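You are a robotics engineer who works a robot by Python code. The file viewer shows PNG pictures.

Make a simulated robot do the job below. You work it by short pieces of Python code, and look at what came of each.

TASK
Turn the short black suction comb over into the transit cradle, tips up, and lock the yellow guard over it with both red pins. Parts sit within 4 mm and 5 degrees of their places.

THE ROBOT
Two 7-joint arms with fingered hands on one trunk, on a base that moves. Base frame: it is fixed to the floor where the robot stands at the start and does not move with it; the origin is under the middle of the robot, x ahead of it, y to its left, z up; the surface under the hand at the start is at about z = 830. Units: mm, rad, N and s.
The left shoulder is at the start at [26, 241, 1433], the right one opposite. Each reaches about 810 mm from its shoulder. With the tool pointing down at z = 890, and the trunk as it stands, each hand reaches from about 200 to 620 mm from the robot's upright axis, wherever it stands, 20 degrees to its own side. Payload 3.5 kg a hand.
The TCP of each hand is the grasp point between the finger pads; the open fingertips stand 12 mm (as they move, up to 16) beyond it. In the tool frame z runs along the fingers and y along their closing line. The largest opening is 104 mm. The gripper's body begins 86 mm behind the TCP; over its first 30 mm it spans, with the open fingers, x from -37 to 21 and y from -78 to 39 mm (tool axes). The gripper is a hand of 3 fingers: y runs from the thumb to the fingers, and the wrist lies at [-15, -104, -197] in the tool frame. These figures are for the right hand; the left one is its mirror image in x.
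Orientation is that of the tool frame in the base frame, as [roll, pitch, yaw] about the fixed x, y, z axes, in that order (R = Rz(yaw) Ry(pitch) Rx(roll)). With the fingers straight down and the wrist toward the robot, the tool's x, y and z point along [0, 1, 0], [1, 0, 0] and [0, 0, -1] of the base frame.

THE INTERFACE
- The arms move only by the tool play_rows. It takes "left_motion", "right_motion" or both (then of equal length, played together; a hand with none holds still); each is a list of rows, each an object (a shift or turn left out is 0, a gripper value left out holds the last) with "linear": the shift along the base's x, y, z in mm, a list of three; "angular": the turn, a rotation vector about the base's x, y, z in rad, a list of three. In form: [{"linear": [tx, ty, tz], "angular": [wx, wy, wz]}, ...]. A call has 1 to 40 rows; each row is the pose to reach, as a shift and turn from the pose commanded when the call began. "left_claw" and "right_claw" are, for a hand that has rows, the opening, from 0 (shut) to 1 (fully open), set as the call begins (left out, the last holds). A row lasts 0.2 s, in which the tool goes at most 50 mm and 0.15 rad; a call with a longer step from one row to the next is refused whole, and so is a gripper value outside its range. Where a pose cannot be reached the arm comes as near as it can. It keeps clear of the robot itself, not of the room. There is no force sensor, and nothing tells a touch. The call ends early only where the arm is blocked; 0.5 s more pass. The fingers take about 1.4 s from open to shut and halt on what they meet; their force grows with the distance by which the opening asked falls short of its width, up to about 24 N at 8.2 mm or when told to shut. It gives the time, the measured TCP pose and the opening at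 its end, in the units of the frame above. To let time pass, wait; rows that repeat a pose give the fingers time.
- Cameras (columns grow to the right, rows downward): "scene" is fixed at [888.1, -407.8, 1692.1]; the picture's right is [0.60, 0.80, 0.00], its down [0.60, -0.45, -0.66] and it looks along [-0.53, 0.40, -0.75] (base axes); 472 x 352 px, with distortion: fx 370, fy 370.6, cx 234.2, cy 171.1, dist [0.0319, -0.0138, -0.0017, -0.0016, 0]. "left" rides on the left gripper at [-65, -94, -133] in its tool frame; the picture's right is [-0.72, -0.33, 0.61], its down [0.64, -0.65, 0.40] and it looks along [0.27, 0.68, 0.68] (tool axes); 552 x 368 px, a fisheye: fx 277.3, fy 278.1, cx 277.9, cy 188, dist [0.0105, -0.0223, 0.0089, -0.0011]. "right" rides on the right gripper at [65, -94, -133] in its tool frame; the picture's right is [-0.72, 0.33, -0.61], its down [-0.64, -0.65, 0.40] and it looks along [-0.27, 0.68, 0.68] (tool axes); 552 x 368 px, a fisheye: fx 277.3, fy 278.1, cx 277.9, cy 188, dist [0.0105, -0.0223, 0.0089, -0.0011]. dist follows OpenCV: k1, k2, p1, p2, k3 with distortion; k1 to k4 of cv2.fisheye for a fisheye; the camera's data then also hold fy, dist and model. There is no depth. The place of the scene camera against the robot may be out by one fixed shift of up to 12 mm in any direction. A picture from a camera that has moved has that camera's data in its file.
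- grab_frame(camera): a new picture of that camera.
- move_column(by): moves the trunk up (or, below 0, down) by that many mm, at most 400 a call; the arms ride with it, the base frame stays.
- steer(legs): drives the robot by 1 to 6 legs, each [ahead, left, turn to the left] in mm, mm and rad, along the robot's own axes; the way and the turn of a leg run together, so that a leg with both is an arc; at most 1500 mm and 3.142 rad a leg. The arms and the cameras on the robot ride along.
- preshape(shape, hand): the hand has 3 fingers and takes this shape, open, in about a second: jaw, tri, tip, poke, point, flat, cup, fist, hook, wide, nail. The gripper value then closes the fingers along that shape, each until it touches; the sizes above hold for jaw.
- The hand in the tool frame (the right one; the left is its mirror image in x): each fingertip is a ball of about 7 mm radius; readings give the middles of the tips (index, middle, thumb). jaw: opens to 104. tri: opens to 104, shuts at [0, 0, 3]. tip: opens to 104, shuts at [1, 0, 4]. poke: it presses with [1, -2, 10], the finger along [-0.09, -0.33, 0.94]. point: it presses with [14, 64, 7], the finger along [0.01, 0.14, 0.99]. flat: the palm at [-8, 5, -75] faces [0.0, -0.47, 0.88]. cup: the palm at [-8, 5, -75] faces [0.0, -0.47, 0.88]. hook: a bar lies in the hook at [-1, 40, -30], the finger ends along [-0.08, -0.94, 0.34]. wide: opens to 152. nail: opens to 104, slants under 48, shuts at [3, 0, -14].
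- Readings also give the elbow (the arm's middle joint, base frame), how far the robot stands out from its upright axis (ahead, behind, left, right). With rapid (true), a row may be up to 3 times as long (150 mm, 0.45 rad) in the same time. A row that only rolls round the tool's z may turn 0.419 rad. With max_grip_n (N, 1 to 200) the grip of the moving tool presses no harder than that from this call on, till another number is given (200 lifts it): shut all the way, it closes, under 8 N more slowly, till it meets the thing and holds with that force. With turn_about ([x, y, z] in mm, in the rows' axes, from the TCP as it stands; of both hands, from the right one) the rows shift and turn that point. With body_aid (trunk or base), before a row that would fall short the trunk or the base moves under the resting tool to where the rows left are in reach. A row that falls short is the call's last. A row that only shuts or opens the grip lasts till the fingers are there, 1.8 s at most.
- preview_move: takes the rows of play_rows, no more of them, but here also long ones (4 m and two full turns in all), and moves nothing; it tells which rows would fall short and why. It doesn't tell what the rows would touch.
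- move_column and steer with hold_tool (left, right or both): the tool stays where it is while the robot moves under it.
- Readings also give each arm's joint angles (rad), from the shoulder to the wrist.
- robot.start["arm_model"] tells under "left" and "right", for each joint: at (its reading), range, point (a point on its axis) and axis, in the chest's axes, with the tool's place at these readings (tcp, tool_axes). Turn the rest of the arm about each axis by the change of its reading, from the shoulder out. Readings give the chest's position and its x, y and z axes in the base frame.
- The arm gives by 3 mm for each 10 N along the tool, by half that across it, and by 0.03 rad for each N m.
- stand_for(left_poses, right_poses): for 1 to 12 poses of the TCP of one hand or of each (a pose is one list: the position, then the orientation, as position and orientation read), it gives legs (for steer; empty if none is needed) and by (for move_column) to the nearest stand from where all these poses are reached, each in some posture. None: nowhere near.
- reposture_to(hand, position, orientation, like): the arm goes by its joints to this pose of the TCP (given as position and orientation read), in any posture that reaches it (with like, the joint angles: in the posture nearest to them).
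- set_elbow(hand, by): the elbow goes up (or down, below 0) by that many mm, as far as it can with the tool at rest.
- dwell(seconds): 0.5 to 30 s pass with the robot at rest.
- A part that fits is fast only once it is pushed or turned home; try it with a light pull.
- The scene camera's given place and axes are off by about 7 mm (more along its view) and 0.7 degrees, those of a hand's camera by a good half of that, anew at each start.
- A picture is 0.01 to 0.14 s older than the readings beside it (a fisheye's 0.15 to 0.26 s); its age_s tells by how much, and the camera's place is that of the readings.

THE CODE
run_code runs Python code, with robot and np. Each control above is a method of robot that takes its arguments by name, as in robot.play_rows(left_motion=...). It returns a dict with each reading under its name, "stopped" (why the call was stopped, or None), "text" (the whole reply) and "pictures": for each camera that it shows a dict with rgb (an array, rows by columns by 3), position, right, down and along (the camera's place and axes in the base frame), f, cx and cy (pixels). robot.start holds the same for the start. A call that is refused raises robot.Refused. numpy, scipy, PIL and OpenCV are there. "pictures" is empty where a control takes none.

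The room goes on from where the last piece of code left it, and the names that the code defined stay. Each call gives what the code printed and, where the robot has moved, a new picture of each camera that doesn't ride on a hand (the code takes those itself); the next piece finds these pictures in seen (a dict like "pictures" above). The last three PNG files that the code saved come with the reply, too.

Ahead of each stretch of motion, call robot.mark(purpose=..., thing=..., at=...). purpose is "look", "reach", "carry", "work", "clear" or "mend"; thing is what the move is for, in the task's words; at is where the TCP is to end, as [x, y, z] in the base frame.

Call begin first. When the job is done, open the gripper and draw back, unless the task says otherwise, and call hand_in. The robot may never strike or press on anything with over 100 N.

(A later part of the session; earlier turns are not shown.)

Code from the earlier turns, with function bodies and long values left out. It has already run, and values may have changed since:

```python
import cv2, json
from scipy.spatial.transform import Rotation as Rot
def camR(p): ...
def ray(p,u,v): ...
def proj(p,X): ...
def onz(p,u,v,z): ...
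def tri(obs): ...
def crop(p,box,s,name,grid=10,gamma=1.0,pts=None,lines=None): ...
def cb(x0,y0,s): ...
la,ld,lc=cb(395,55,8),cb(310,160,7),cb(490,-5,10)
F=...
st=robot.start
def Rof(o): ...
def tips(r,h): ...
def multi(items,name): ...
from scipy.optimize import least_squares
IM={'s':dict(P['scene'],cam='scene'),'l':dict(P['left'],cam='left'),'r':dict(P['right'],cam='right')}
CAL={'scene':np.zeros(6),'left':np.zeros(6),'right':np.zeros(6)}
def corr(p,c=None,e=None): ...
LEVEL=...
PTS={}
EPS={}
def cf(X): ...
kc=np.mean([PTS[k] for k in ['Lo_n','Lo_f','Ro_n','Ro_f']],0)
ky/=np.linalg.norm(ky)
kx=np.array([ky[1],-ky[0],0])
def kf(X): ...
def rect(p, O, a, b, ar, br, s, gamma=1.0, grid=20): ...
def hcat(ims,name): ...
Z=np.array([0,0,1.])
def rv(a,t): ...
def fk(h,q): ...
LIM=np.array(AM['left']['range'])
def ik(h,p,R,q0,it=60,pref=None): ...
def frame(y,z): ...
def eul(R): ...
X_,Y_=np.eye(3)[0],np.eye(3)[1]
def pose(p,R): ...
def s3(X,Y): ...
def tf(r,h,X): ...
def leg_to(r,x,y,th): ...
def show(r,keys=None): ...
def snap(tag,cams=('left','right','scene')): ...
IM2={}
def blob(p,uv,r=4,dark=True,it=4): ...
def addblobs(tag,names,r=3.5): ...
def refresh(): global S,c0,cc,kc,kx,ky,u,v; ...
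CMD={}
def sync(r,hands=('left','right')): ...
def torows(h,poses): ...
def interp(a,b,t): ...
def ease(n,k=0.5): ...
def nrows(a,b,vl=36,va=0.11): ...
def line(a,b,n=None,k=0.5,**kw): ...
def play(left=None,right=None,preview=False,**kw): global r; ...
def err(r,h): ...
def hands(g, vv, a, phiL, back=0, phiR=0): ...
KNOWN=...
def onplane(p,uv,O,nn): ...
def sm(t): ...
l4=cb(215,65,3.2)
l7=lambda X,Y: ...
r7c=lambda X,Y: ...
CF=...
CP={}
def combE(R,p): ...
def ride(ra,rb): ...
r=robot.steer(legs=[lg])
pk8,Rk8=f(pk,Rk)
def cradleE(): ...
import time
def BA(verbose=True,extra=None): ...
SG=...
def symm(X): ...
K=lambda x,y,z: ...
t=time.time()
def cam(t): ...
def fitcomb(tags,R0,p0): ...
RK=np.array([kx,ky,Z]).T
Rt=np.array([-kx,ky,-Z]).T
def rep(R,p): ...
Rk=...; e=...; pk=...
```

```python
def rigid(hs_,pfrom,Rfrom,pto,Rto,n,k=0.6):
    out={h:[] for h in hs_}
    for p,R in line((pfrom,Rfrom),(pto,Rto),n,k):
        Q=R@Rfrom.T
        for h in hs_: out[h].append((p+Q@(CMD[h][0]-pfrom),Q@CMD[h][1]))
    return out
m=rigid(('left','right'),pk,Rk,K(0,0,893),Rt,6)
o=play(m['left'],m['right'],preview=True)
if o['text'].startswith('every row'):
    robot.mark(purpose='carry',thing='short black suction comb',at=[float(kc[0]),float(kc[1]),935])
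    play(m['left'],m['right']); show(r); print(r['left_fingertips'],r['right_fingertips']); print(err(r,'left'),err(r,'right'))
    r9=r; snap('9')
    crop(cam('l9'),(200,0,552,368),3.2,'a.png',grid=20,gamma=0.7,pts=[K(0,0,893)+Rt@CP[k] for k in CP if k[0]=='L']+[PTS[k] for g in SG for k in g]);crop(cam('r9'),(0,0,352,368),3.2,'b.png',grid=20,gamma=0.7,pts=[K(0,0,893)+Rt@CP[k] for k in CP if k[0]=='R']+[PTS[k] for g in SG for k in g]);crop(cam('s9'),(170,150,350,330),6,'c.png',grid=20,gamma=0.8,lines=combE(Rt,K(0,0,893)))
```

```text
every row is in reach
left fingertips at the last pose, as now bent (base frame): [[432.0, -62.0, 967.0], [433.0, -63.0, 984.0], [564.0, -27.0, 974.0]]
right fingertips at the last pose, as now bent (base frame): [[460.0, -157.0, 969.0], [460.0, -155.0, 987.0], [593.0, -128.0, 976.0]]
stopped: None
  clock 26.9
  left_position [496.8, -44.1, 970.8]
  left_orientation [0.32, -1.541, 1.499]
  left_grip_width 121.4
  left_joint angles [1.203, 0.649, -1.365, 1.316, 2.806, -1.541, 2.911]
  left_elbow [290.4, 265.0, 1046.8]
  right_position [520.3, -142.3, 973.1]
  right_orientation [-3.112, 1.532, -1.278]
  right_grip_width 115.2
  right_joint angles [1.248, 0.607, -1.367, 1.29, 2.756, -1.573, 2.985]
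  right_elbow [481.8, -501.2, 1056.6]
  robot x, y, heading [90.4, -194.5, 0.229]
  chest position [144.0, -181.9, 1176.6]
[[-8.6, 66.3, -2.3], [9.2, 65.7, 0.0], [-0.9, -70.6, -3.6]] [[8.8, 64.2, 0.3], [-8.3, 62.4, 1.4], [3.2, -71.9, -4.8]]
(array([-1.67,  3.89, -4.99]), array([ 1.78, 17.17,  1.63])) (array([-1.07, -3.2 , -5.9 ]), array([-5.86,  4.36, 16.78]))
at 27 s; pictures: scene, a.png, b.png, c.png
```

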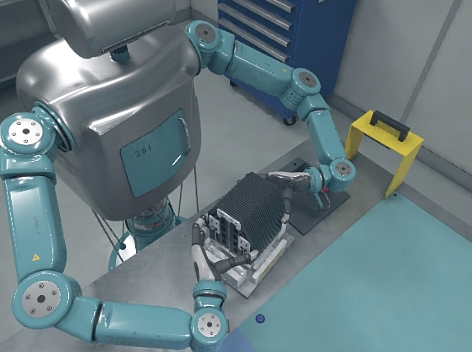

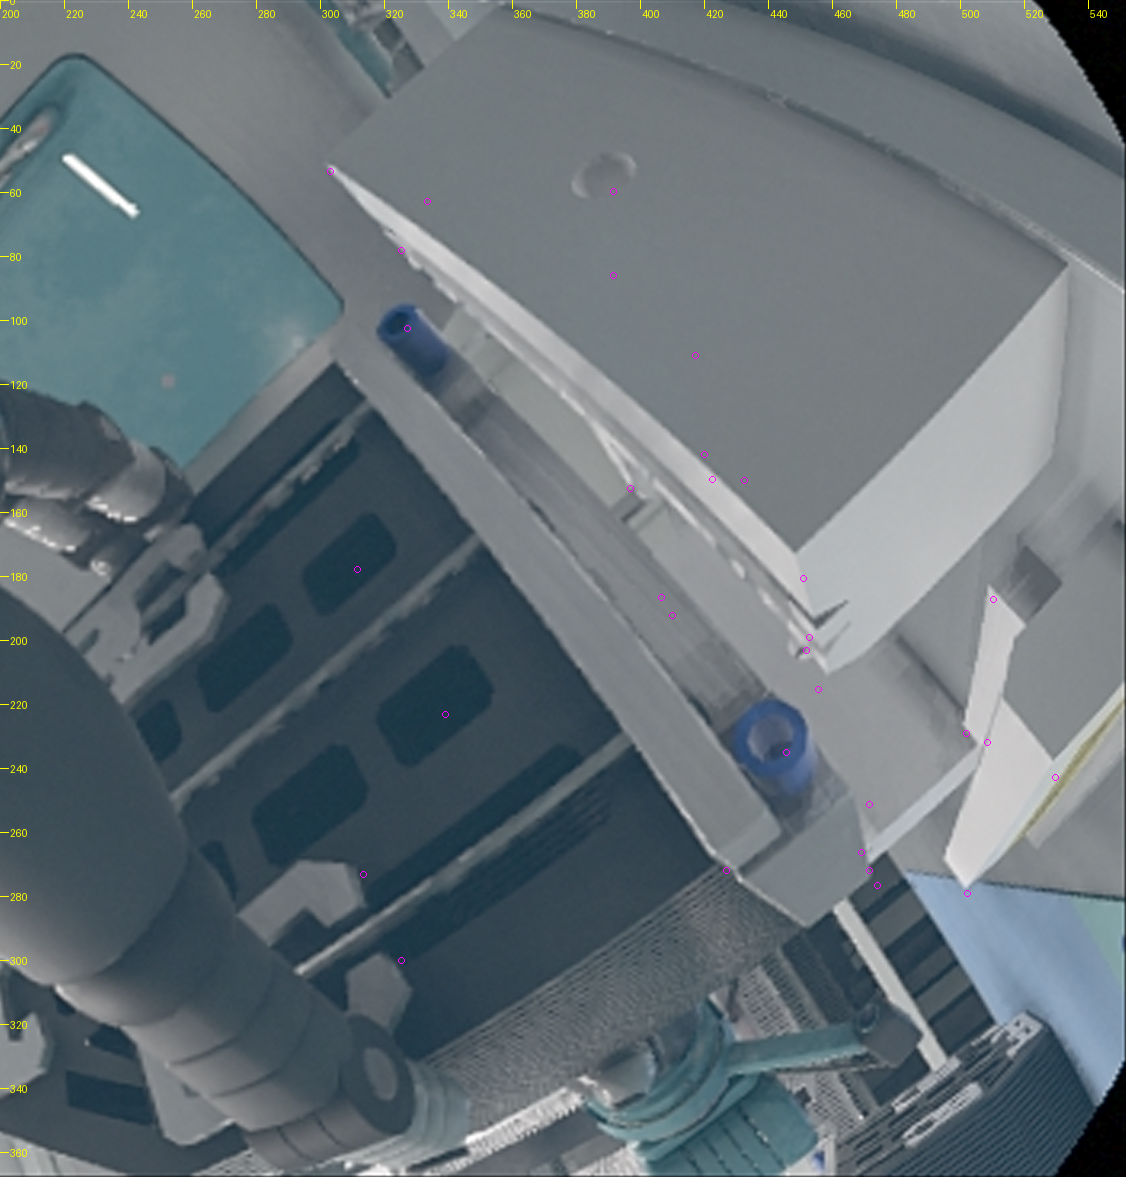

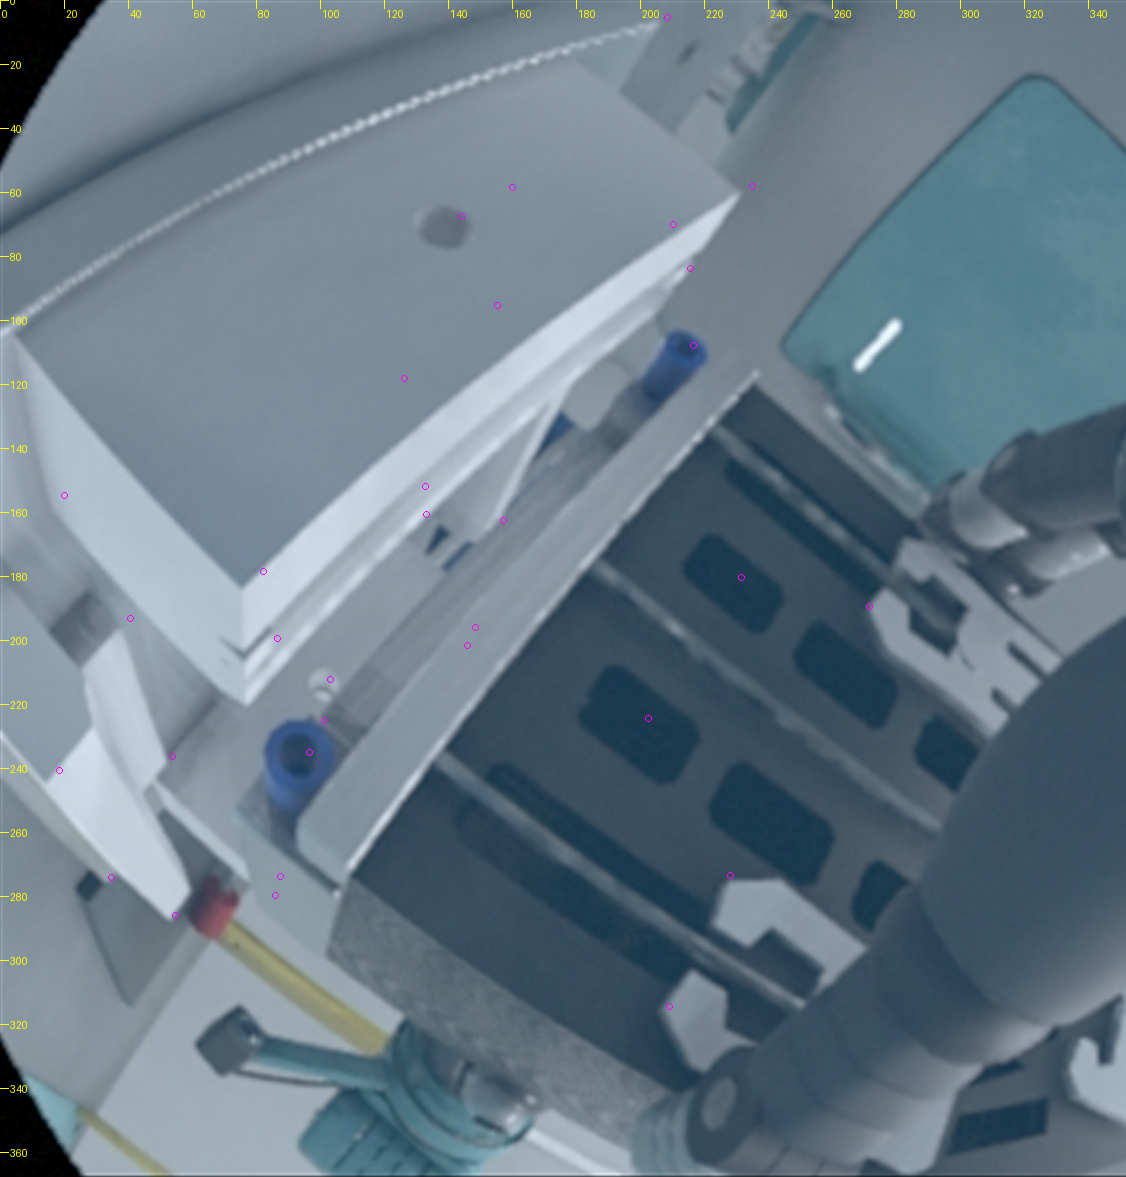

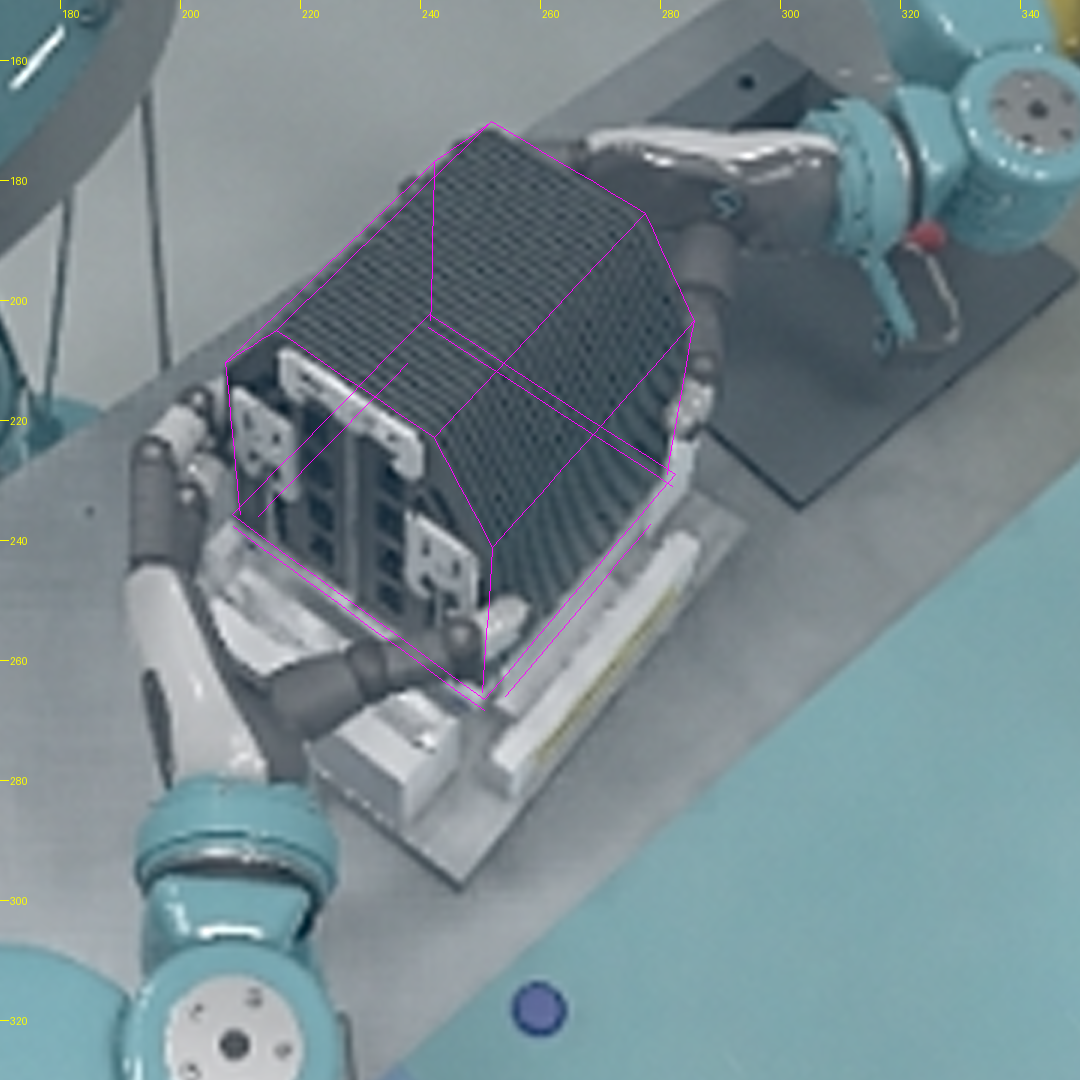

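```python
def resect(t,obs,verbose=True):
    p=IM2[t]
    def res(e):
        q=corr(p,e=e)
        return np.r_[np.concatenate([(proj(q,PTS[k] if isinstance(k,str) else np.array(k))[0]-uv)/0.4 for k,uv in obs.items()]),e/[1.2,1.2,1.2,3,3,3]]
    s=least_squares(res,np.zeros(6),loss='soft_l1',f_scale=2); EPS[t]=s.x
    if verbose: print(t,'eps',s.x,'res',np.round(s.fun[:-6]*0.4,1))
PTS['Lob_f']=K(53.9,100.7,846.5);PTS['Rob_f']=K(53.9,-100.7,846.5)
a9=cb(200,0,3.2);b9=cb(0,0,3.2)
resect('l9',{'Lo_n':a9(324,162),'Lo_f':a9(796,551),'holeLo':a9(604,175),'wf_oR':a9(967,889),'wf_oL':a9(1056,764),'Lob_f':a9(1068,265),'ldf_L':a9(990,587),'ldf_R':a9(966,727),'Rib_f':a9(977,745)})
resect('r9',{'Ro_n':b9(741,192),'Ro_f':b9(243,588),'holeRo':b9(443,226),'wf_oL':b9(172,921),'wf_oR':b9(48,781),'Rob_f':b9(15,333),'ldf_R':b9(122,630),'ldf_L':b9(166,760),'holeLi':b9(323,687)})
def track(t0,t1,uv,w=9,sr=6):
    def prep(t):
        g=IM2[t]['rgb'].astype(np.float32); return g
    a=cv2.getRectSubPix(prep(t0),(2*w+1,2*w+1),(float(uv[0]),float(uv[1]))); b=cv2.getRectSubPix(prep(t1),(2*(w+sr)+1,2*(w+sr)+1),(float(uv[0]),float(uv[1])))
    c=cv2.matchTemplate(b,a,cv2.TM_CCOEFF_NORMED); j,i=np.unravel_index(np.argmax(c),c.shape)
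    if not(0<i<2*sr and 0<j<2*sr): return None,0
    di=0.5*(c[j,i-1]-c[j,i+1])/(c[j,i-1]-2*c[j,i]+c[j,i+1]); dj=0.5*(c[j-1,i]-c[j+1,i])/(c[j-1,i]-2*c[j,i]+c[j+1,i])
    return (uv[0]+i-sr+di,uv[1]+j-sr+dj),float(c.max())
def trackall(n0,n1,sr=6):
    for k,o in CF.items():
        for c in 'lr':
            if c+n0 in o:
                q,sc_=track(c+n0,c+n1,o[c+n0],w=16 if 'win' in k or k[1:]=='bn' else 9,sr=sr)
                if q and sc_>0.8: o[c+n1]=q; print(k,np.round(np.array(q)-o[c+n0],1),end=' ')
    print()
trackall('8','9')
for tg in (['l9'],['r9'],['l9','r9']):
    Rk,pk,e,x=fitcomb(tg,Rt,K(0,0,893)); rep(Rk,pk)
print(e)
```

```text
l9 eps [ 1.1   2.41  0.4   3.57  1.1  -2.93] res [ 0.  -0.1 -0.1  0.9  0.2  0.5 -0.5  0.3 -0.8 -0.7  0.9 -1.2  0.1  0.3 -0.6  0.1  2.8 -2.3]
r9 eps [ 2.26 -1.4   0.59  0.04 -1.32  1.47] res [-0.5  0.2  0.2 -0.   0.3  0.3 -0.4 -0.2  0.2  0.4 -0.3 -0.5 -0.4 -0.6  0.2  1.   0.6 -0.5]
Lbn [-0.2  0.3] Lbf [-0.2  0.1] Lrail [-0.4  0.5] Lclip [-0.6  0.2] Lclip2 [0.2 0.1] Lwin [-0.1  0.2] Lwin2 [-0.   0.1] Rbn [-0.2  1.2] Rbf [-0.4 -0.2] Rclip [-0.1  0. ] Rclip2 [0.  0.1] Rclip3 [-0.1 -0. ] Rwin [-0.2  0.5] Rwin2 [-0.3  0.2] 
pos in cradle [  0.78   0.07 893.38] rot mrad [10.59  4.03 21.19]
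pos in cradle [ -0.02  -1.04 894.39] rot mrad [ 18.65   7.16 -10.06]
pos in cradle [ -0.99  -0.82 893.79] rot mrad [7.57 3.86 1.85]
[ 0.4  0.7 -0.  -0.1 -1.2 -0.1  0.7  0.5  2.1 -0.7 -0.9 -0.1 -0.8 -0.4  0.8  1.   0.5  0.3 -1.6  0.2 -0.2  0.6 -1.2 -0.5  0.7 -0.6  1.  -0.8]
at 27 s; pictures: none, as the robot has not moved
```

```python
print(IM2['l9']['position'],IM2['r9']['position'])
pf=K(-0.4,-0.6,893.8)
m1=rigid(('left','right'),pf,Rk,K(0,0,886),Rt,2,k=0.3)
sv=dict(CMD)
for h in CMD: CMD[h]=m1[h][-1]
m2=rigid(('left','right'),K(0,0,886),Rt,K(0,0,852),Rt,8,k=0.4)
CMD.update(sv)
A=m1['left']+m2['left'];B=m1['right']+m2['right']
o=play(A,B,preview=True)
if o['text'].startswith('every row'):
    play(A,B); show(r); print(r['left_fingertips'],r['right_fingertips']); print(err(r,'left'),err(r,'right'))
    r10=r; snap('10')
    crop(cam('l10'),(100,0,552,368),3,'a.png',grid=20,gamma=0.7,pts=[K(0,0,856)+Rt@CP[k] for k in CP if k[0]=='L']+[PTS[k] for g in SG for k in g]);crop(cam('r10'),(0,0,452,368),3,'b.png',grid=20,gamma=0.7,pts=[K(0,0,856)+Rt@CP[k] for k in CP if k[0]=='R']+[PTS[k] for g in SG for k in g]);crop(cam('s10'),(170,150,350,330),6,'c.png',grid=20,gamma=0.8,lines=combE(Rt,K(0,0,856)))
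```

```text
[553.9 106.2 901. ] [ 647.5 -250.1  913.5]
every row is in reach
left fingertips at the last pose, as now bent (base frame): [[432.0, -61.0, 924.0], [433.0, -62.0, 941.0], [564.0, -26.0, 932.0]]
right fingertips at the last pose, as now bent (base frame): [[460.0, -156.0, 928.0], [460.0, -153.0, 945.0], [593.0, -127.0, 935.0]]
stopped: None
  clock 29.4
  left_position [495.6, -42.0, 931.2]
  left_orientation [0.056, -1.53, 1.757]
  left_grip_width 121.4
  left_joint angles [1.145, 0.588, -1.372, 1.183, 2.768, -1.602, 2.819]
  left_elbow [295.2, 248.9, 1032.3]
  right_position [519.5, -143.2, 935.9]
  right_orientation [-3.097, 1.525, -1.269]
  right_grip_width 115.2
  right_joint angles [1.194, 0.564, -1.381, 1.196, 2.712, -1.595, 2.911]
  right_elbow [479.8, -492.1, 1039.2]
  robot x, y, heading [90.5, -194.5, 0.229]
  chest position [143.6, -182.0, 1176.7]
[[-6.2, 66.3, -1.7], [10.5, 65.2, 0.5], [-0.1, -70.2, -4.2]] [[8.0, 63.6, 0.2], [-10.2, 63.3, 1.6], [1.9, -72.0, -5.3]]
(array([-2.73,  4.76, -2.43]), array([-2.14, 12.88, -2.48])) (array([-1.54, -5.3 , -1.65]), array([-6.03,  7.43, 12.58]))
at 29 s; pictures: scene, a.png, b.png, c.png
```

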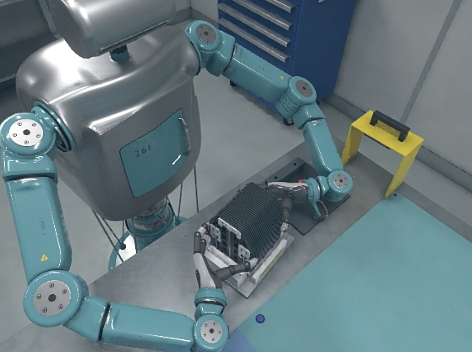

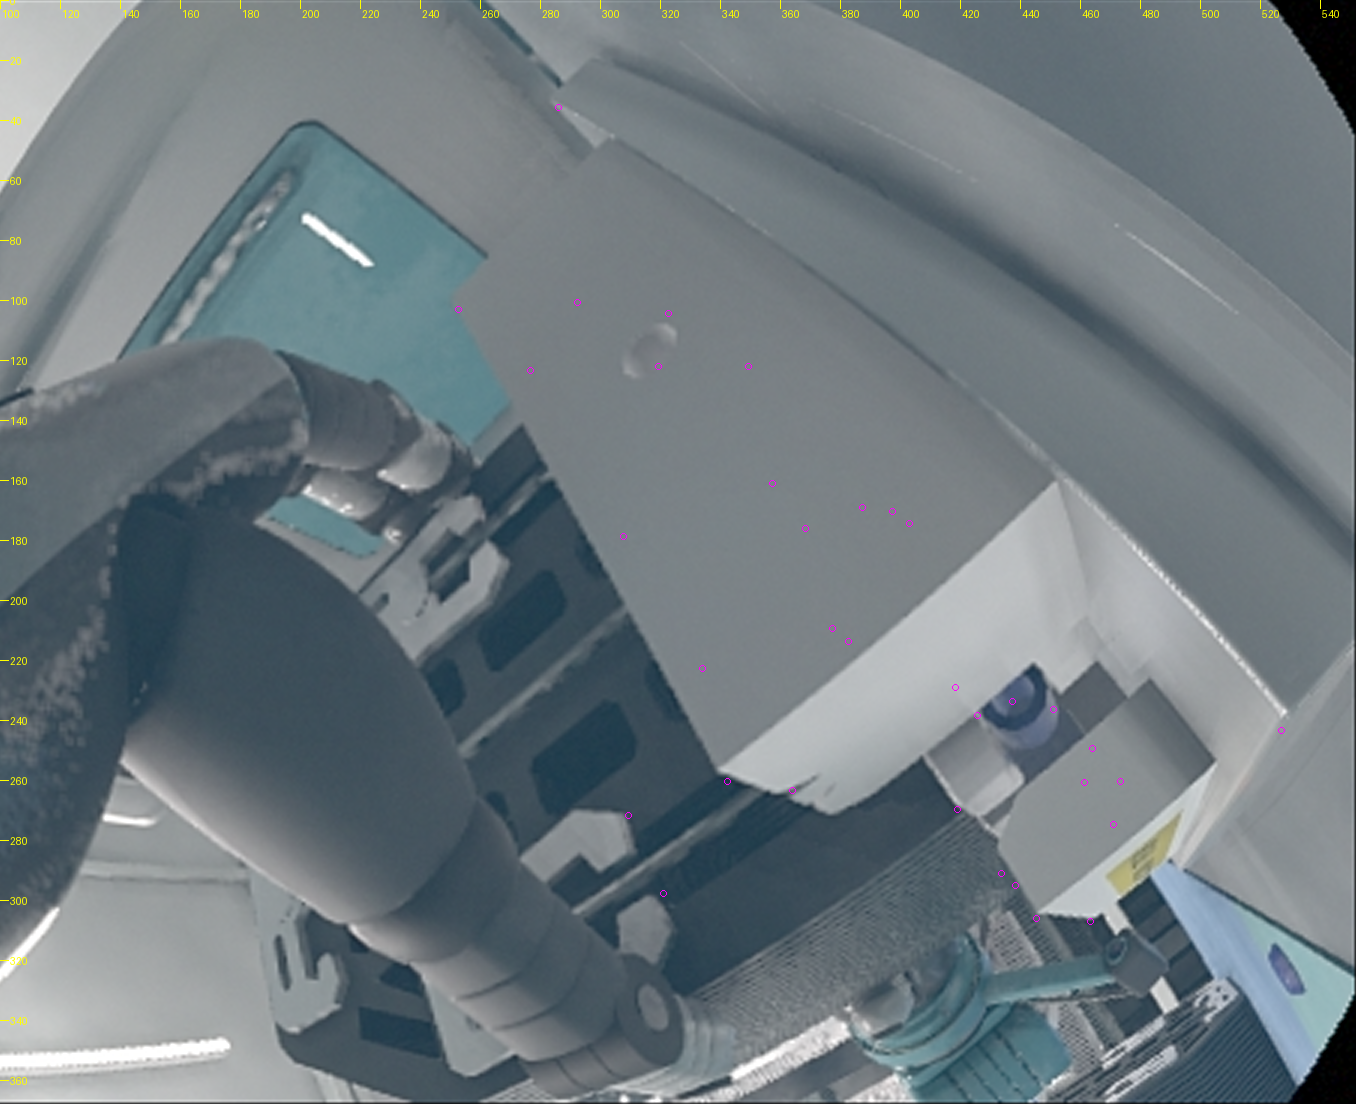

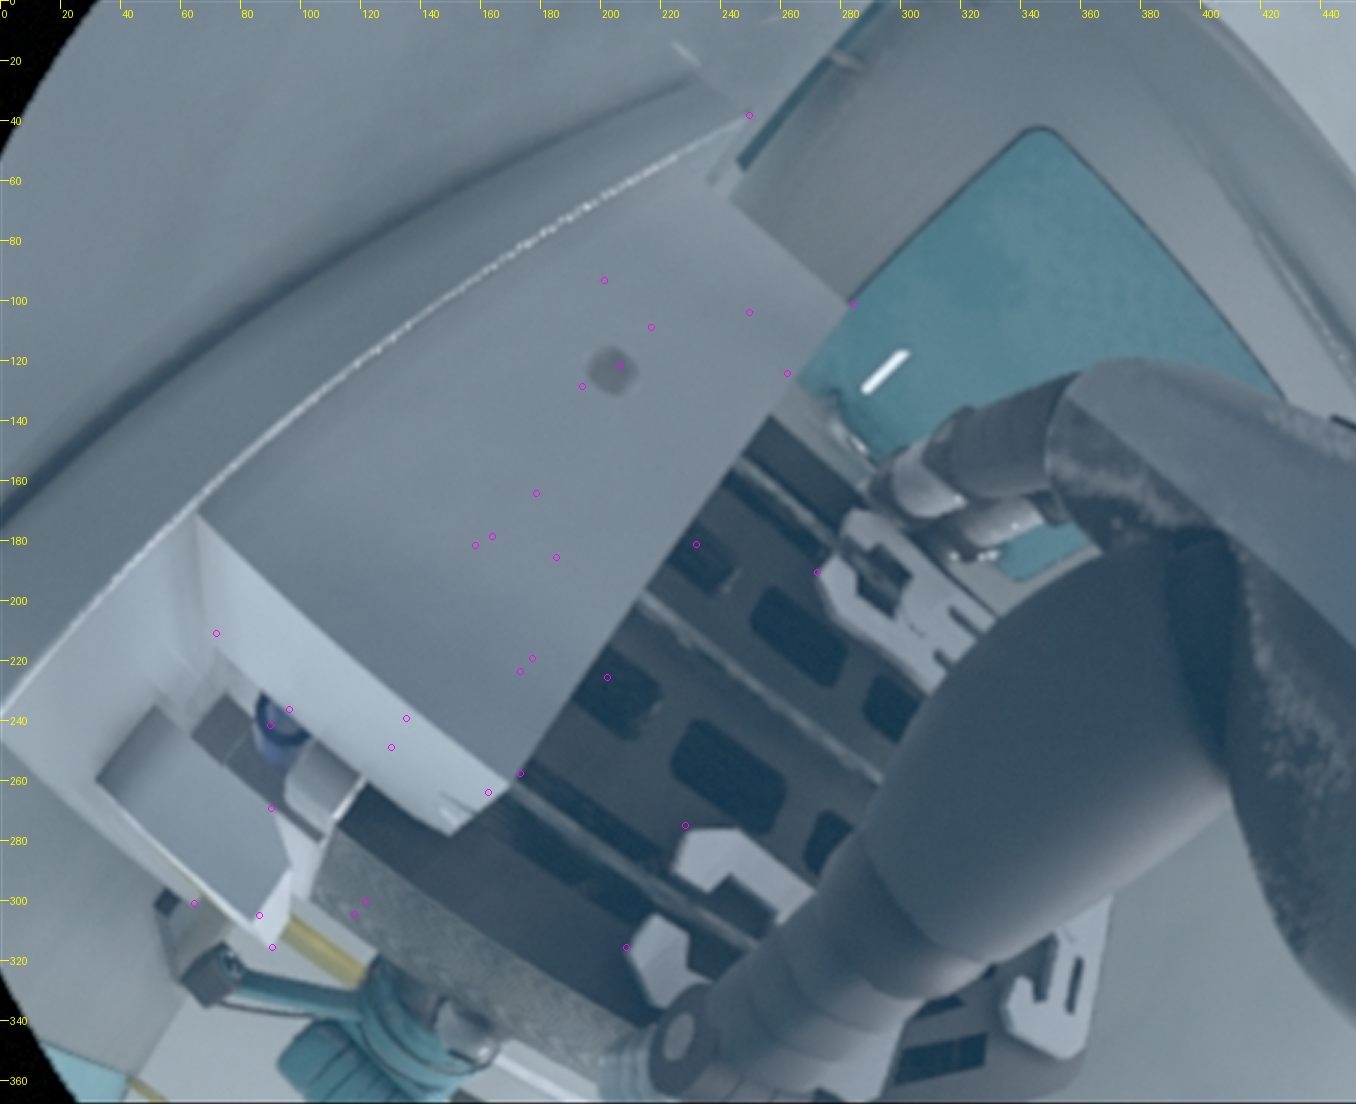

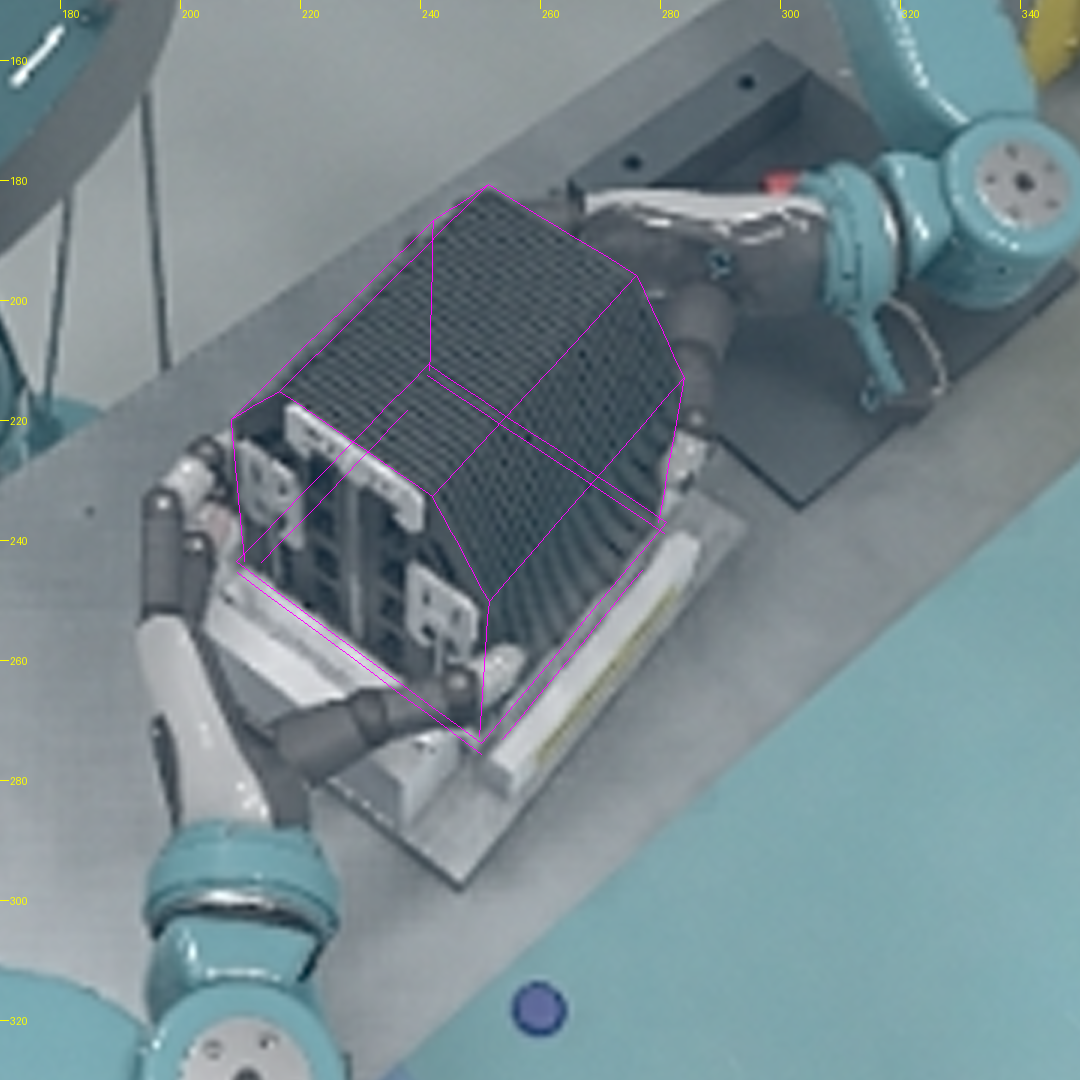

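```python
robot.mark(purpose='clear',thing='short black suction comb',at=[float(x) for x in CMD['left'][0]+34*ky+15*Z])
prof=[(2,0),(5,0),(7,0),(11,1),(18,4),(26,9),(32,13),(34,15)]
A=[(CMD['left'][0]+a*ky+b*Z,CMD['left'][1]) for a,b in prof];B=[(CMD['right'][0]-a*ky+b*Z,CMD['right'][1]) for a,b in prof]
o=play(A,B,preview=True)
if o['text'].startswith('every row'):
    play(A,B,left_claw=1.0,right_claw=1.0); show(r); print(err(r,'left'),err(r,'right'))
    r11=r; snap('11')
    crop(cam('l11'),(100,0,552,368),3,'a.png',grid=20,gamma=0.7,pts=[K(0,0,856)+Rt@CP[k] for k in CP if k[0]=='L']+[PTS[k] for g in SG for k in g]);crop(cam('r11'),(0,0,452,368),3,'b.png',grid=20,gamma=0.7,pts=[K(0,0,856)+Rt@CP[k] for k in CP if k[0]=='R']+[PTS[k] for g in SG for k in g]);crop(cam('s11'),(170,90,440,330),5,'c.png',grid=20,gamma=0.8)
```

```text
every row is in reach
left fingertips at the last pose, as now bent (base frame): [[423.0, -28.0, 941.0], [425.0, -29.0, 957.0], [555.0, 7.0, 948.0]]
right fingertips at the last pose, as now bent (base frame): [[468.0, -189.0, 945.0], [468.0, -186.0, 962.0], [601.0, -161.0, 951.0]]
stopped: None
  clock 32.1
  left_position [486.9, -13.4, 947.5]
  left_orientation [-0.161, -1.533, 1.972]
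  left_grip_width 151.7
  left_joint angles [1.157, 0.67, -1.351, 1.232, 2.777, -1.642, 2.838]
  left_elbow [283.9, 266.9, 1042.0]
  right_position [531.3, -172.6, 952.2]
  right_orientation [-2.924, 1.525, -1.112]
  right_grip_width 151.4
  right_joint angles [1.223, 0.642, -1.386, 1.223, 2.747, -1.634, 2.909]
  right_elbow [474.4, -514.5, 1052.0]
  robot x, y, heading [90.4, -194.5, 0.229]
  chest position [143.0, -181.8, 1176.4]
(array([-2.99,  0.43, -1.13]), array([ 3.2 ,  5.61, -4.29])) (array([ 1.82, -1.77, -0.35]), array([-3.08,  0.12, -3.25]))
at 32 s; pictures: scene, a.png, b.png, c.png
```

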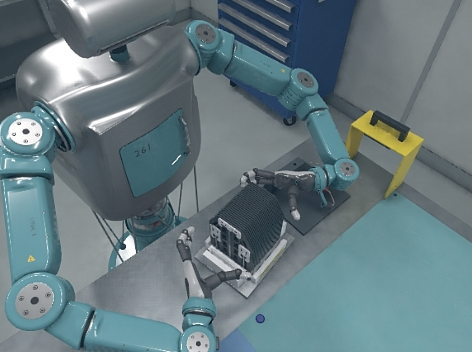

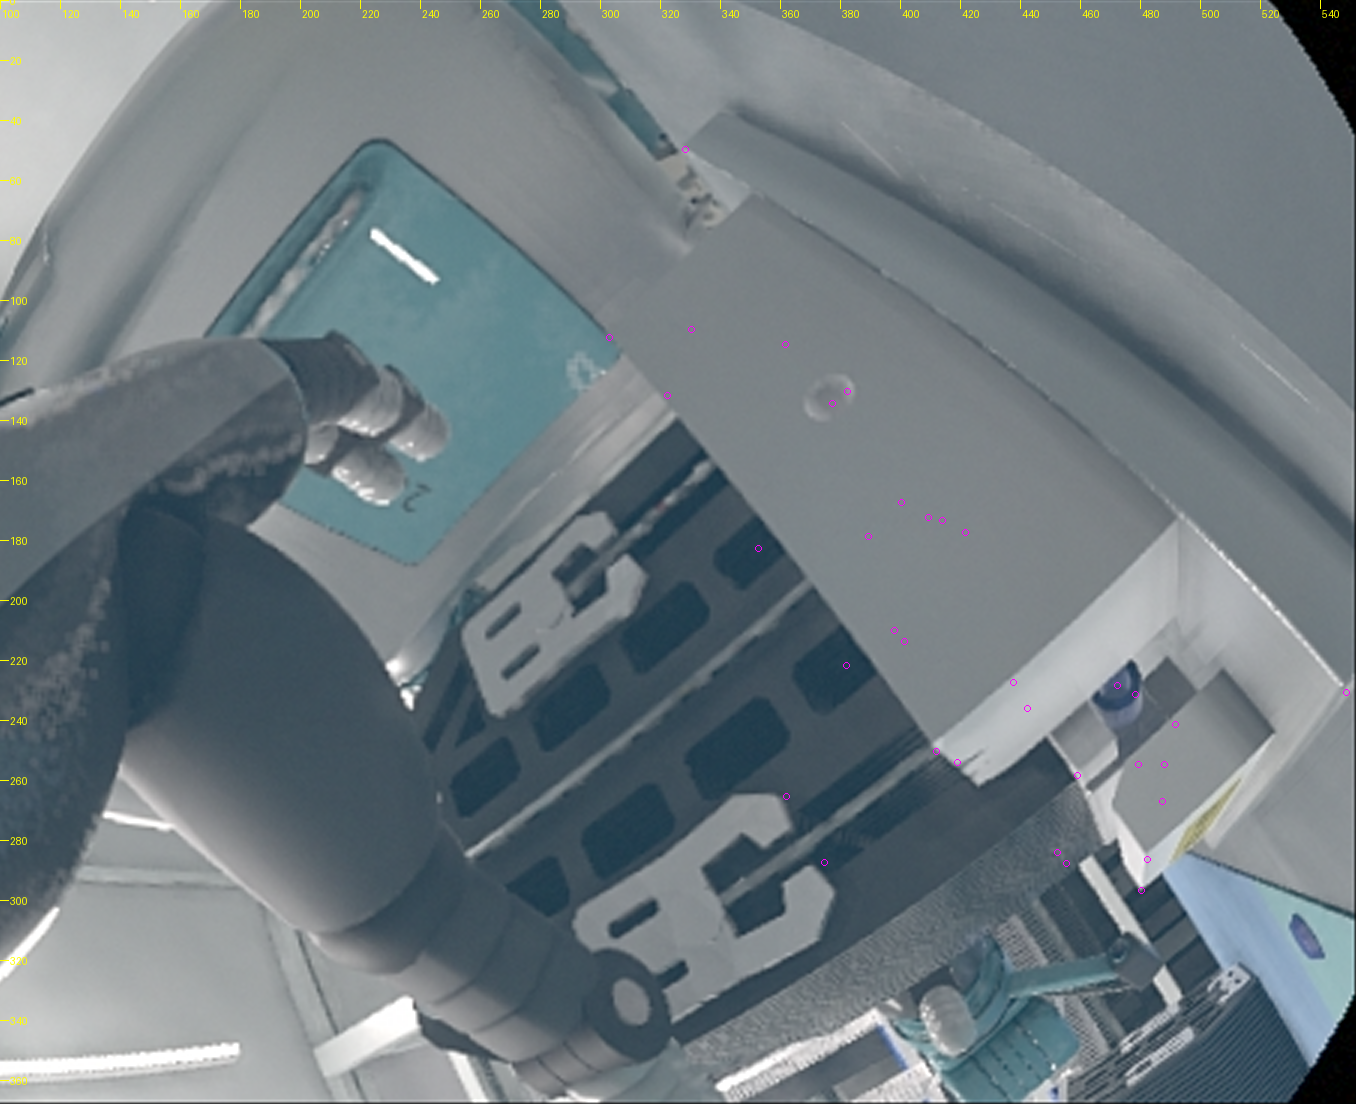

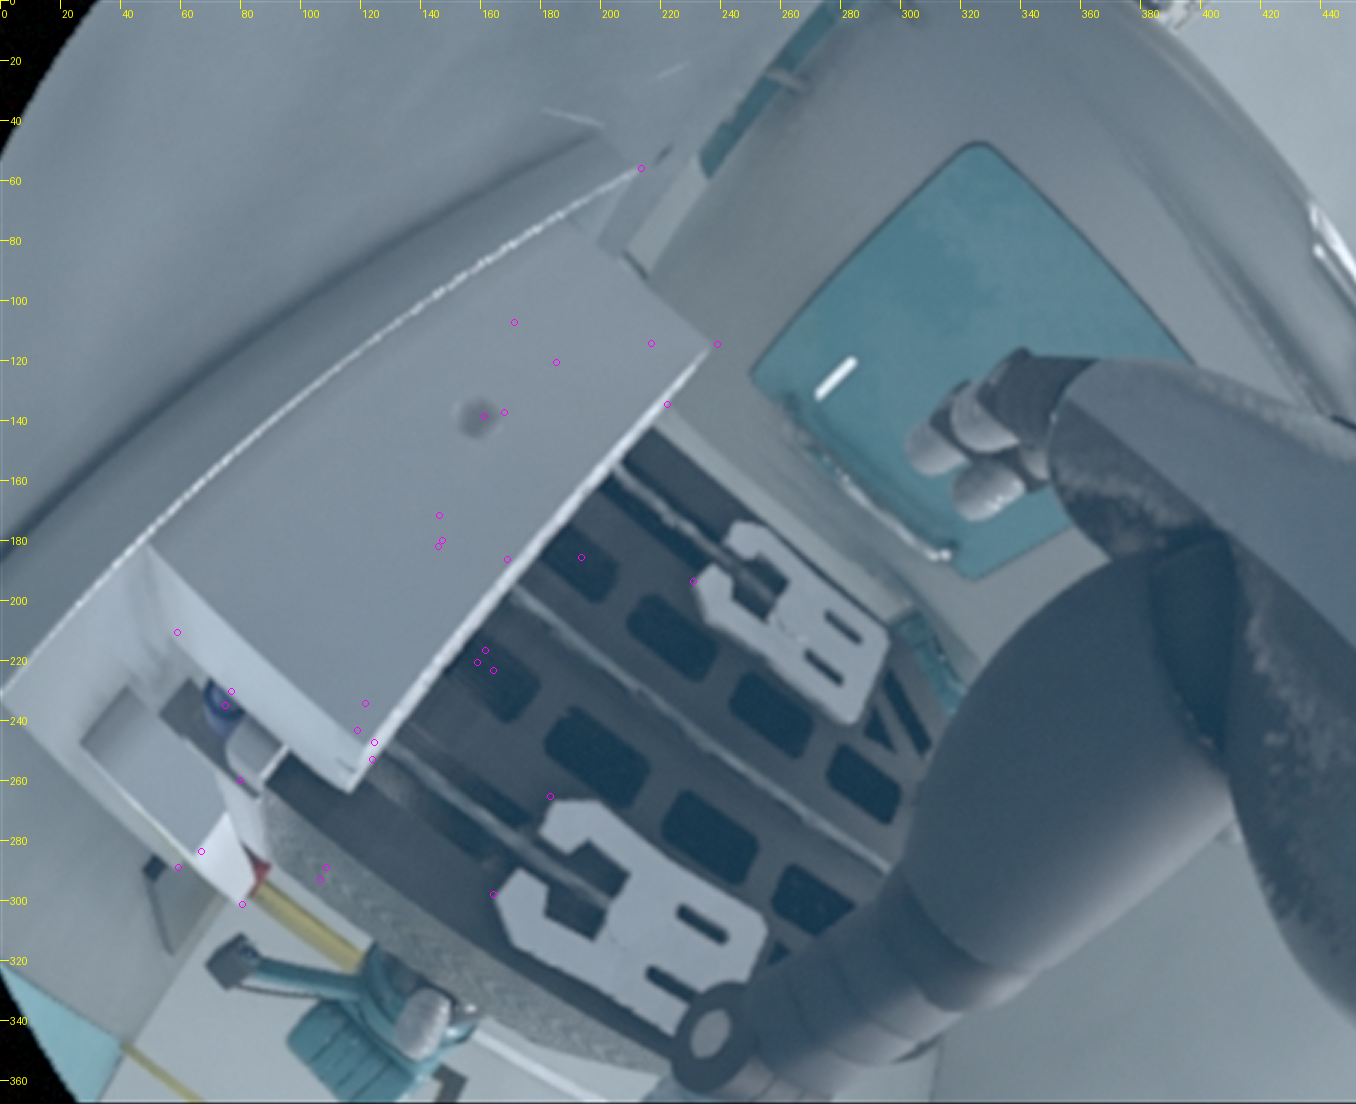

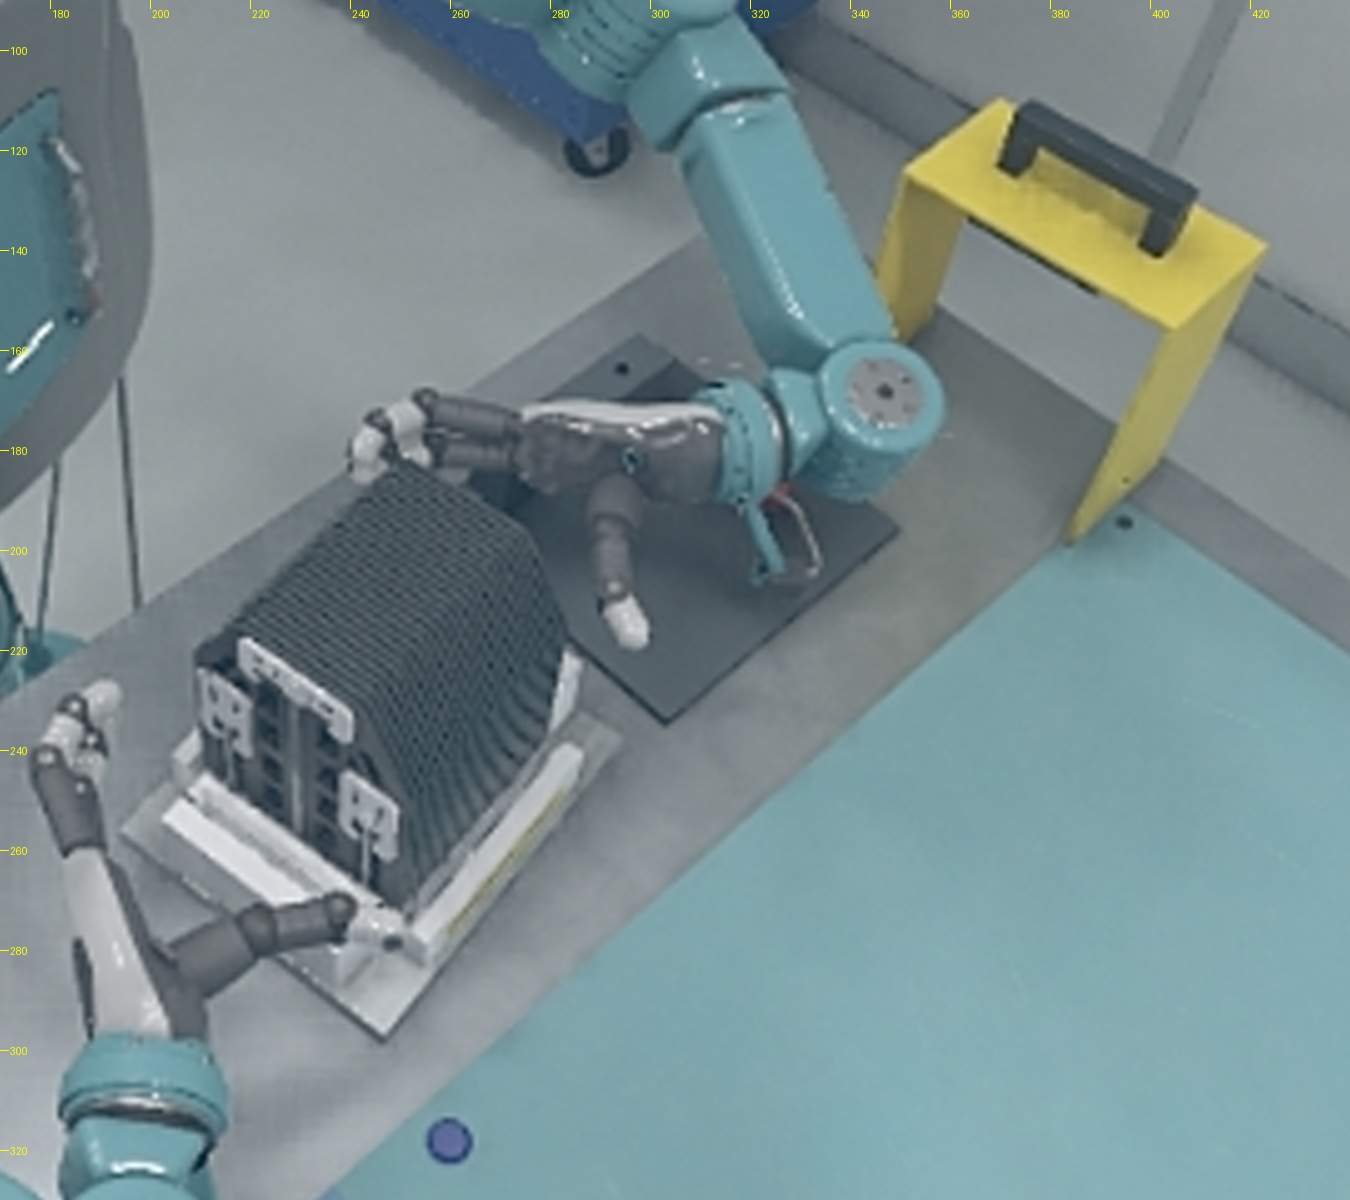

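```python
S=corr(IM['s']); ZT=PTS['screw2'][2]-0.5; print('table',ZT)
crop(IM2['s1'],(330,100,430,205),11,'a.png',gamma=0.8)
def chest_of(bx,by,th,zc):
    t=(1434.2-zc)/258; pit=0.0161+t*0.1376; Rz=rv(Z,th)
    return np.array([bx,by,zc])+Rz@np.array([6+49*t,0,0]),Rz@rv(Y_,pit)
def down(psi,tilt=0,pitch=0):
    R=frame([np.cos(psi),np.sin(psi),0],-Z)
    return R@rv(Y_,tilt)@rv(X_,pitch)
def reach(h,ch,p,R,q0):
    q,ep,er,pts=ik(h,ch[1].T@(p-ch[0]),ch[1].T@R,q0,it=120)
    mg=np.minimum(q-LIM[:,0],LIM[:,1]-q)
    return q,f"{'OK ' if ep<1 and er<.01 else 'BAD'} q={q} margin {mg.min():.2f}(J{mg.argmin()+1}) elbow {ch[0]+ch[1]@pts[3]}"
d2=np.radians
for stand in [(80,30,0.15,1434),(80,30,0.15,1350),(80,30,0.15,1280)]:
    ch=chest_of(*stand); print(stand)
    q=st['left_joint angles']
    for nme,p,R in [('g pre',[540,364,1110],down(d2(-83))),('g pick',[540,364,1040],down(d2(-83))),('g high',[520,100,1255],down(d2(-30))),('g over',K(0,0,1255),down(d2(14.4))),('g low',K(-130,0,1120),down(d2(14.4))),('g set',K(0,0,1056),down(d2(14.4))),('pin2',[497,205,850],down(d2(-41))),('insL',K(0,114,868),down(d2(14.4)))]:
        q,tx=reach('left',ch,np.array(p,float),R,q); print('  L',nme,tx)
    q=st['right_joint angles']
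    for nme,p,R in [('mid',[450,0,1000],down(d2(70))),('pin1',[446,170,850],down(d2(145.6))),('pin1p',[446,170,850],down(d2(145.6),0,d2(15))),('mid',[450,0,1000],down(d2(70))),('insR',K(0,-114,868),down(d2(14.4)))]:
        q,tx=reach('right',ch,np.array(p,float),R,q); print('  R',nme,tx)
```

```text
table 830.7806568416913
(80, 30, 0.15, 1434)
  L g pre OK  q=[ 1.08  0.7  -1.04  1.08  1.78 -1.4  -1.39] margin 0.61(J6) elbow [ 263.09  478.76 1326.24]
  L g pick OK  q=[ 0.99  0.61 -1.03  0.89  1.75 -1.33 -1.55] margin 0.68(J6) elbow [ 269.54  455.34 1298.92]
  L g high OK  q=[ 1.51  0.46 -1.42  1.91  1.09 -1.24  0.81] margin 0.61(J4) elbow [ 332.09  422.34 1416.74]
  L g over OK  q=[ 1.76 -0.39 -1.68  1.25  1.14 -1.58  1.76] margin 0.01(J2) elbow [ 352.08  170.56 1476.93]
  L g low BAD q=[ 1.23 -0.4  -1.76  1.46  0.69 -1.83  2.03] margin 0.00(J2) elbow [ 336.71  166.66 1336.16]
  L g set BAD q=[ 1.   -0.4  -1.56  1.02  0.34 -1.51  1.6 ] margin 0.00(J2) elbow [ 311.17  162.3  1286.86]
  L pin2 OK  q=[ 0.76  0.44 -1.57  1.08  1.07 -0.29 -0.09] margin 0.84(J2) elbow [ 245.43  402.13 1224.1 ]
  L insL OK  q=[ 0.55 -0.18 -1.39  0.89 -0.17 -1.11  1.56] margin 0.23(J2) elbow [ 233.17  214.86 1184.96]
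  R mid OK  q=[ 0.5   0.67 -1.04  1.9   0.8  -0.93 -0.09] margin 0.62(J4) elbow [ 296.27 -349.1  1217.3 ]
  R pin1 BAD q=[ 0.82 -0.19 -1.47  0.5   1.66 -1.09 -1.92] margin 0.21(J2) elbow [ 337.84  -88.92 1233.43]
  R pin1p BAD q=[ 0.83 -0.26 -1.61  0.49  1.48 -1.03 -1.7 ] margin 0.14(J2) elbow [ 328.73  -69.29 1236.99]
  R mid OK  q=[ 0.7   0.73 -1.29  1.9   0.81 -0.8   0.06] margin 0.62(J4) elbow [ 326.22 -358.44 1249.66]
  R insR OK  q=[ 0.28  0.75 -0.9   1.42  0.25 -0.56  0.81] margin 1.09(J4) elbow [ 246.93 -380.13 1210.82]
(80, 30, 0.15, 1350)
  L g pre OK  q=[ 1.29  0.83 -1.13  1.29  1.9  -1.44 -1.21] margin 0.56(J6) elbow [ 265.97  508.91 1284.93]
  L g pick OK  q=[ 1.15  0.79 -1.12  1.22  1.85 -1.36 -1.32] margin 0.65(J6) elbow [ 264.4   499.47 1253.99]
  L g high OK  q=[ 1.82  0.47 -1.44  1.91  1.34 -1.26  0.84] margin 0.60(J4) elbow [ 342.07  424.58 1406.4 ]
  L g over OK  q=[ 2.1  -0.39 -1.66  1.24  1.43 -1.56  1.73] margin 0.01(J2) elbow [ 344.31  169.63 1466.74]
  L g low BAD q=[ 1.78 -0.4  -1.74  1.58  1.19 -1.72  2.22] margin 0.00(J2) elbow [ 368.39  171.32 1383.7 ]
  L g set OK  q=[ 1.39 -0.39 -1.67  1.25  0.73 -1.62  1.77] margin 0.01(J2) elbow [ 362.67  172.16 1281.01]
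  L pin2 OK  q=[ 0.82  0.64 -1.44  1.54  0.78 -0.56  0.2 ] margin 0.97(J4) elbow [ 240.54  457.1  1163.7 ]
  L insL OK  q=[ 0.56 -0.06 -1.28  1.36 -0.18 -1.44  1.39] margin 0.34(J2) elbow [ 241.01  250.27 1089.86]
  R mid OK  q=[ 0.67  0.74 -1.01  2.16  0.86 -1.12  0.08] margin 0.36(J4) elbow [ 331.96 -363.48 1161.42]
  R pin1 BAD q=[ 0.98 -0.37 -1.25  0.22  1.54 -1.29 -1.98] margin 0.03(J2) elbow [ 356.26  -36.33 1190.77]
  R pin1p OK  q=[ 0.96 -0.24 -1.45  0.68  1.34 -1.21 -1.54] margin 0.16(J2) elbow [ 366.46  -70.39 1173.  ]
  R mid OK  q=[ 0.76  0.78 -1.13  2.16  0.87 -1.05  0.14] margin 0.36(J4) elbow [ 344.17 -369.51 1179.36]
  R insR OK  q=[ 0.31  0.97 -0.88  1.81  0.31 -0.77  0.89] margin 0.70(J4) elbow [ 257.27 -424.59 1169.69]
(80, 30, 0.15, 1280)
  L g pre OK  q=[ 1.5   0.89 -1.19  1.38  2.   -1.5  -1.11] margin 0.51(J6) elbow [ 272.9   522.51 1252.25]
  L g pick OK  q=[ 1.34  0.89 -1.18  1.37  1.94 -1.4  -1.19] margin 0.61(J6) elbow [ 267.55  520.69 1219.77]
  L g high OK  q=[ 2.04  0.45 -1.41  1.85  1.53 -1.32  0.8 ] margin 0.67(J4) elbow [ 343.08  420.05 1384.27]
  L g over OK  q=[ 2.32 -0.4  -1.62  1.15  1.6  -1.59  1.63] margin 0.00(J2) elbow [ 330.2   166.12 1439.5 ]
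  L g low BAD q=[ 2.2  -0.4  -1.66  1.59  1.51 -1.6   2.22] margin 0.00(J2) elbow [ 348.43  168.03 1411.12]
  L g set OK  q=[ 1.73 -0.4  -1.71  1.35  1.05 -1.61  1.88] margin 0.00(J2) elbow [ 383.4   173.49 1290.98]
  L pin2 OK  q=[ 0.94  0.76 -1.42  1.82  0.77 -0.73  0.33] margin 0.70(J4) elbow [ 249.57  487.26 1121.88]
  L insL OK  q=[ 0.66 -0.04 -1.28  1.62 -0.11 -1.69  1.36] margin 0.32(J6) elbow [ 268.67  262.36 1027.68]
  R mid OK  q=[ 0.98  0.82 -1.12  2.31  1.   -1.18  0.28] margin 0.20(J4) elbow [ 379.47 -373.71 1144.63]
  R pin1 OK  q=[ 1.09 -0.06 -1.43  0.94  1.66 -1.29 -1.53] margin 0.34(J2) elbow [ 413.51 -115.59 1117.73]
  R pin1p OK  q=[ 1.14 -0.09 -1.55  1.1   1.44 -1.26 -1.26] margin 0.32(J2) elbow [ 417.54 -107.28 1128.85]
  R mid OK  q=[ 1.08  0.85 -1.24  2.31  1.01 -1.11  0.33] margin 0.20(J4) elbow [ 387.32 -378.12 1164.45]
  R insR OK  q=[ 0.64  1.19 -1.16  2.06  0.38 -0.86  1.09] margin 0.45(J4) elbow [ 290.35 -454.52 1166.57]
at 32 s; pictures: a.png
```

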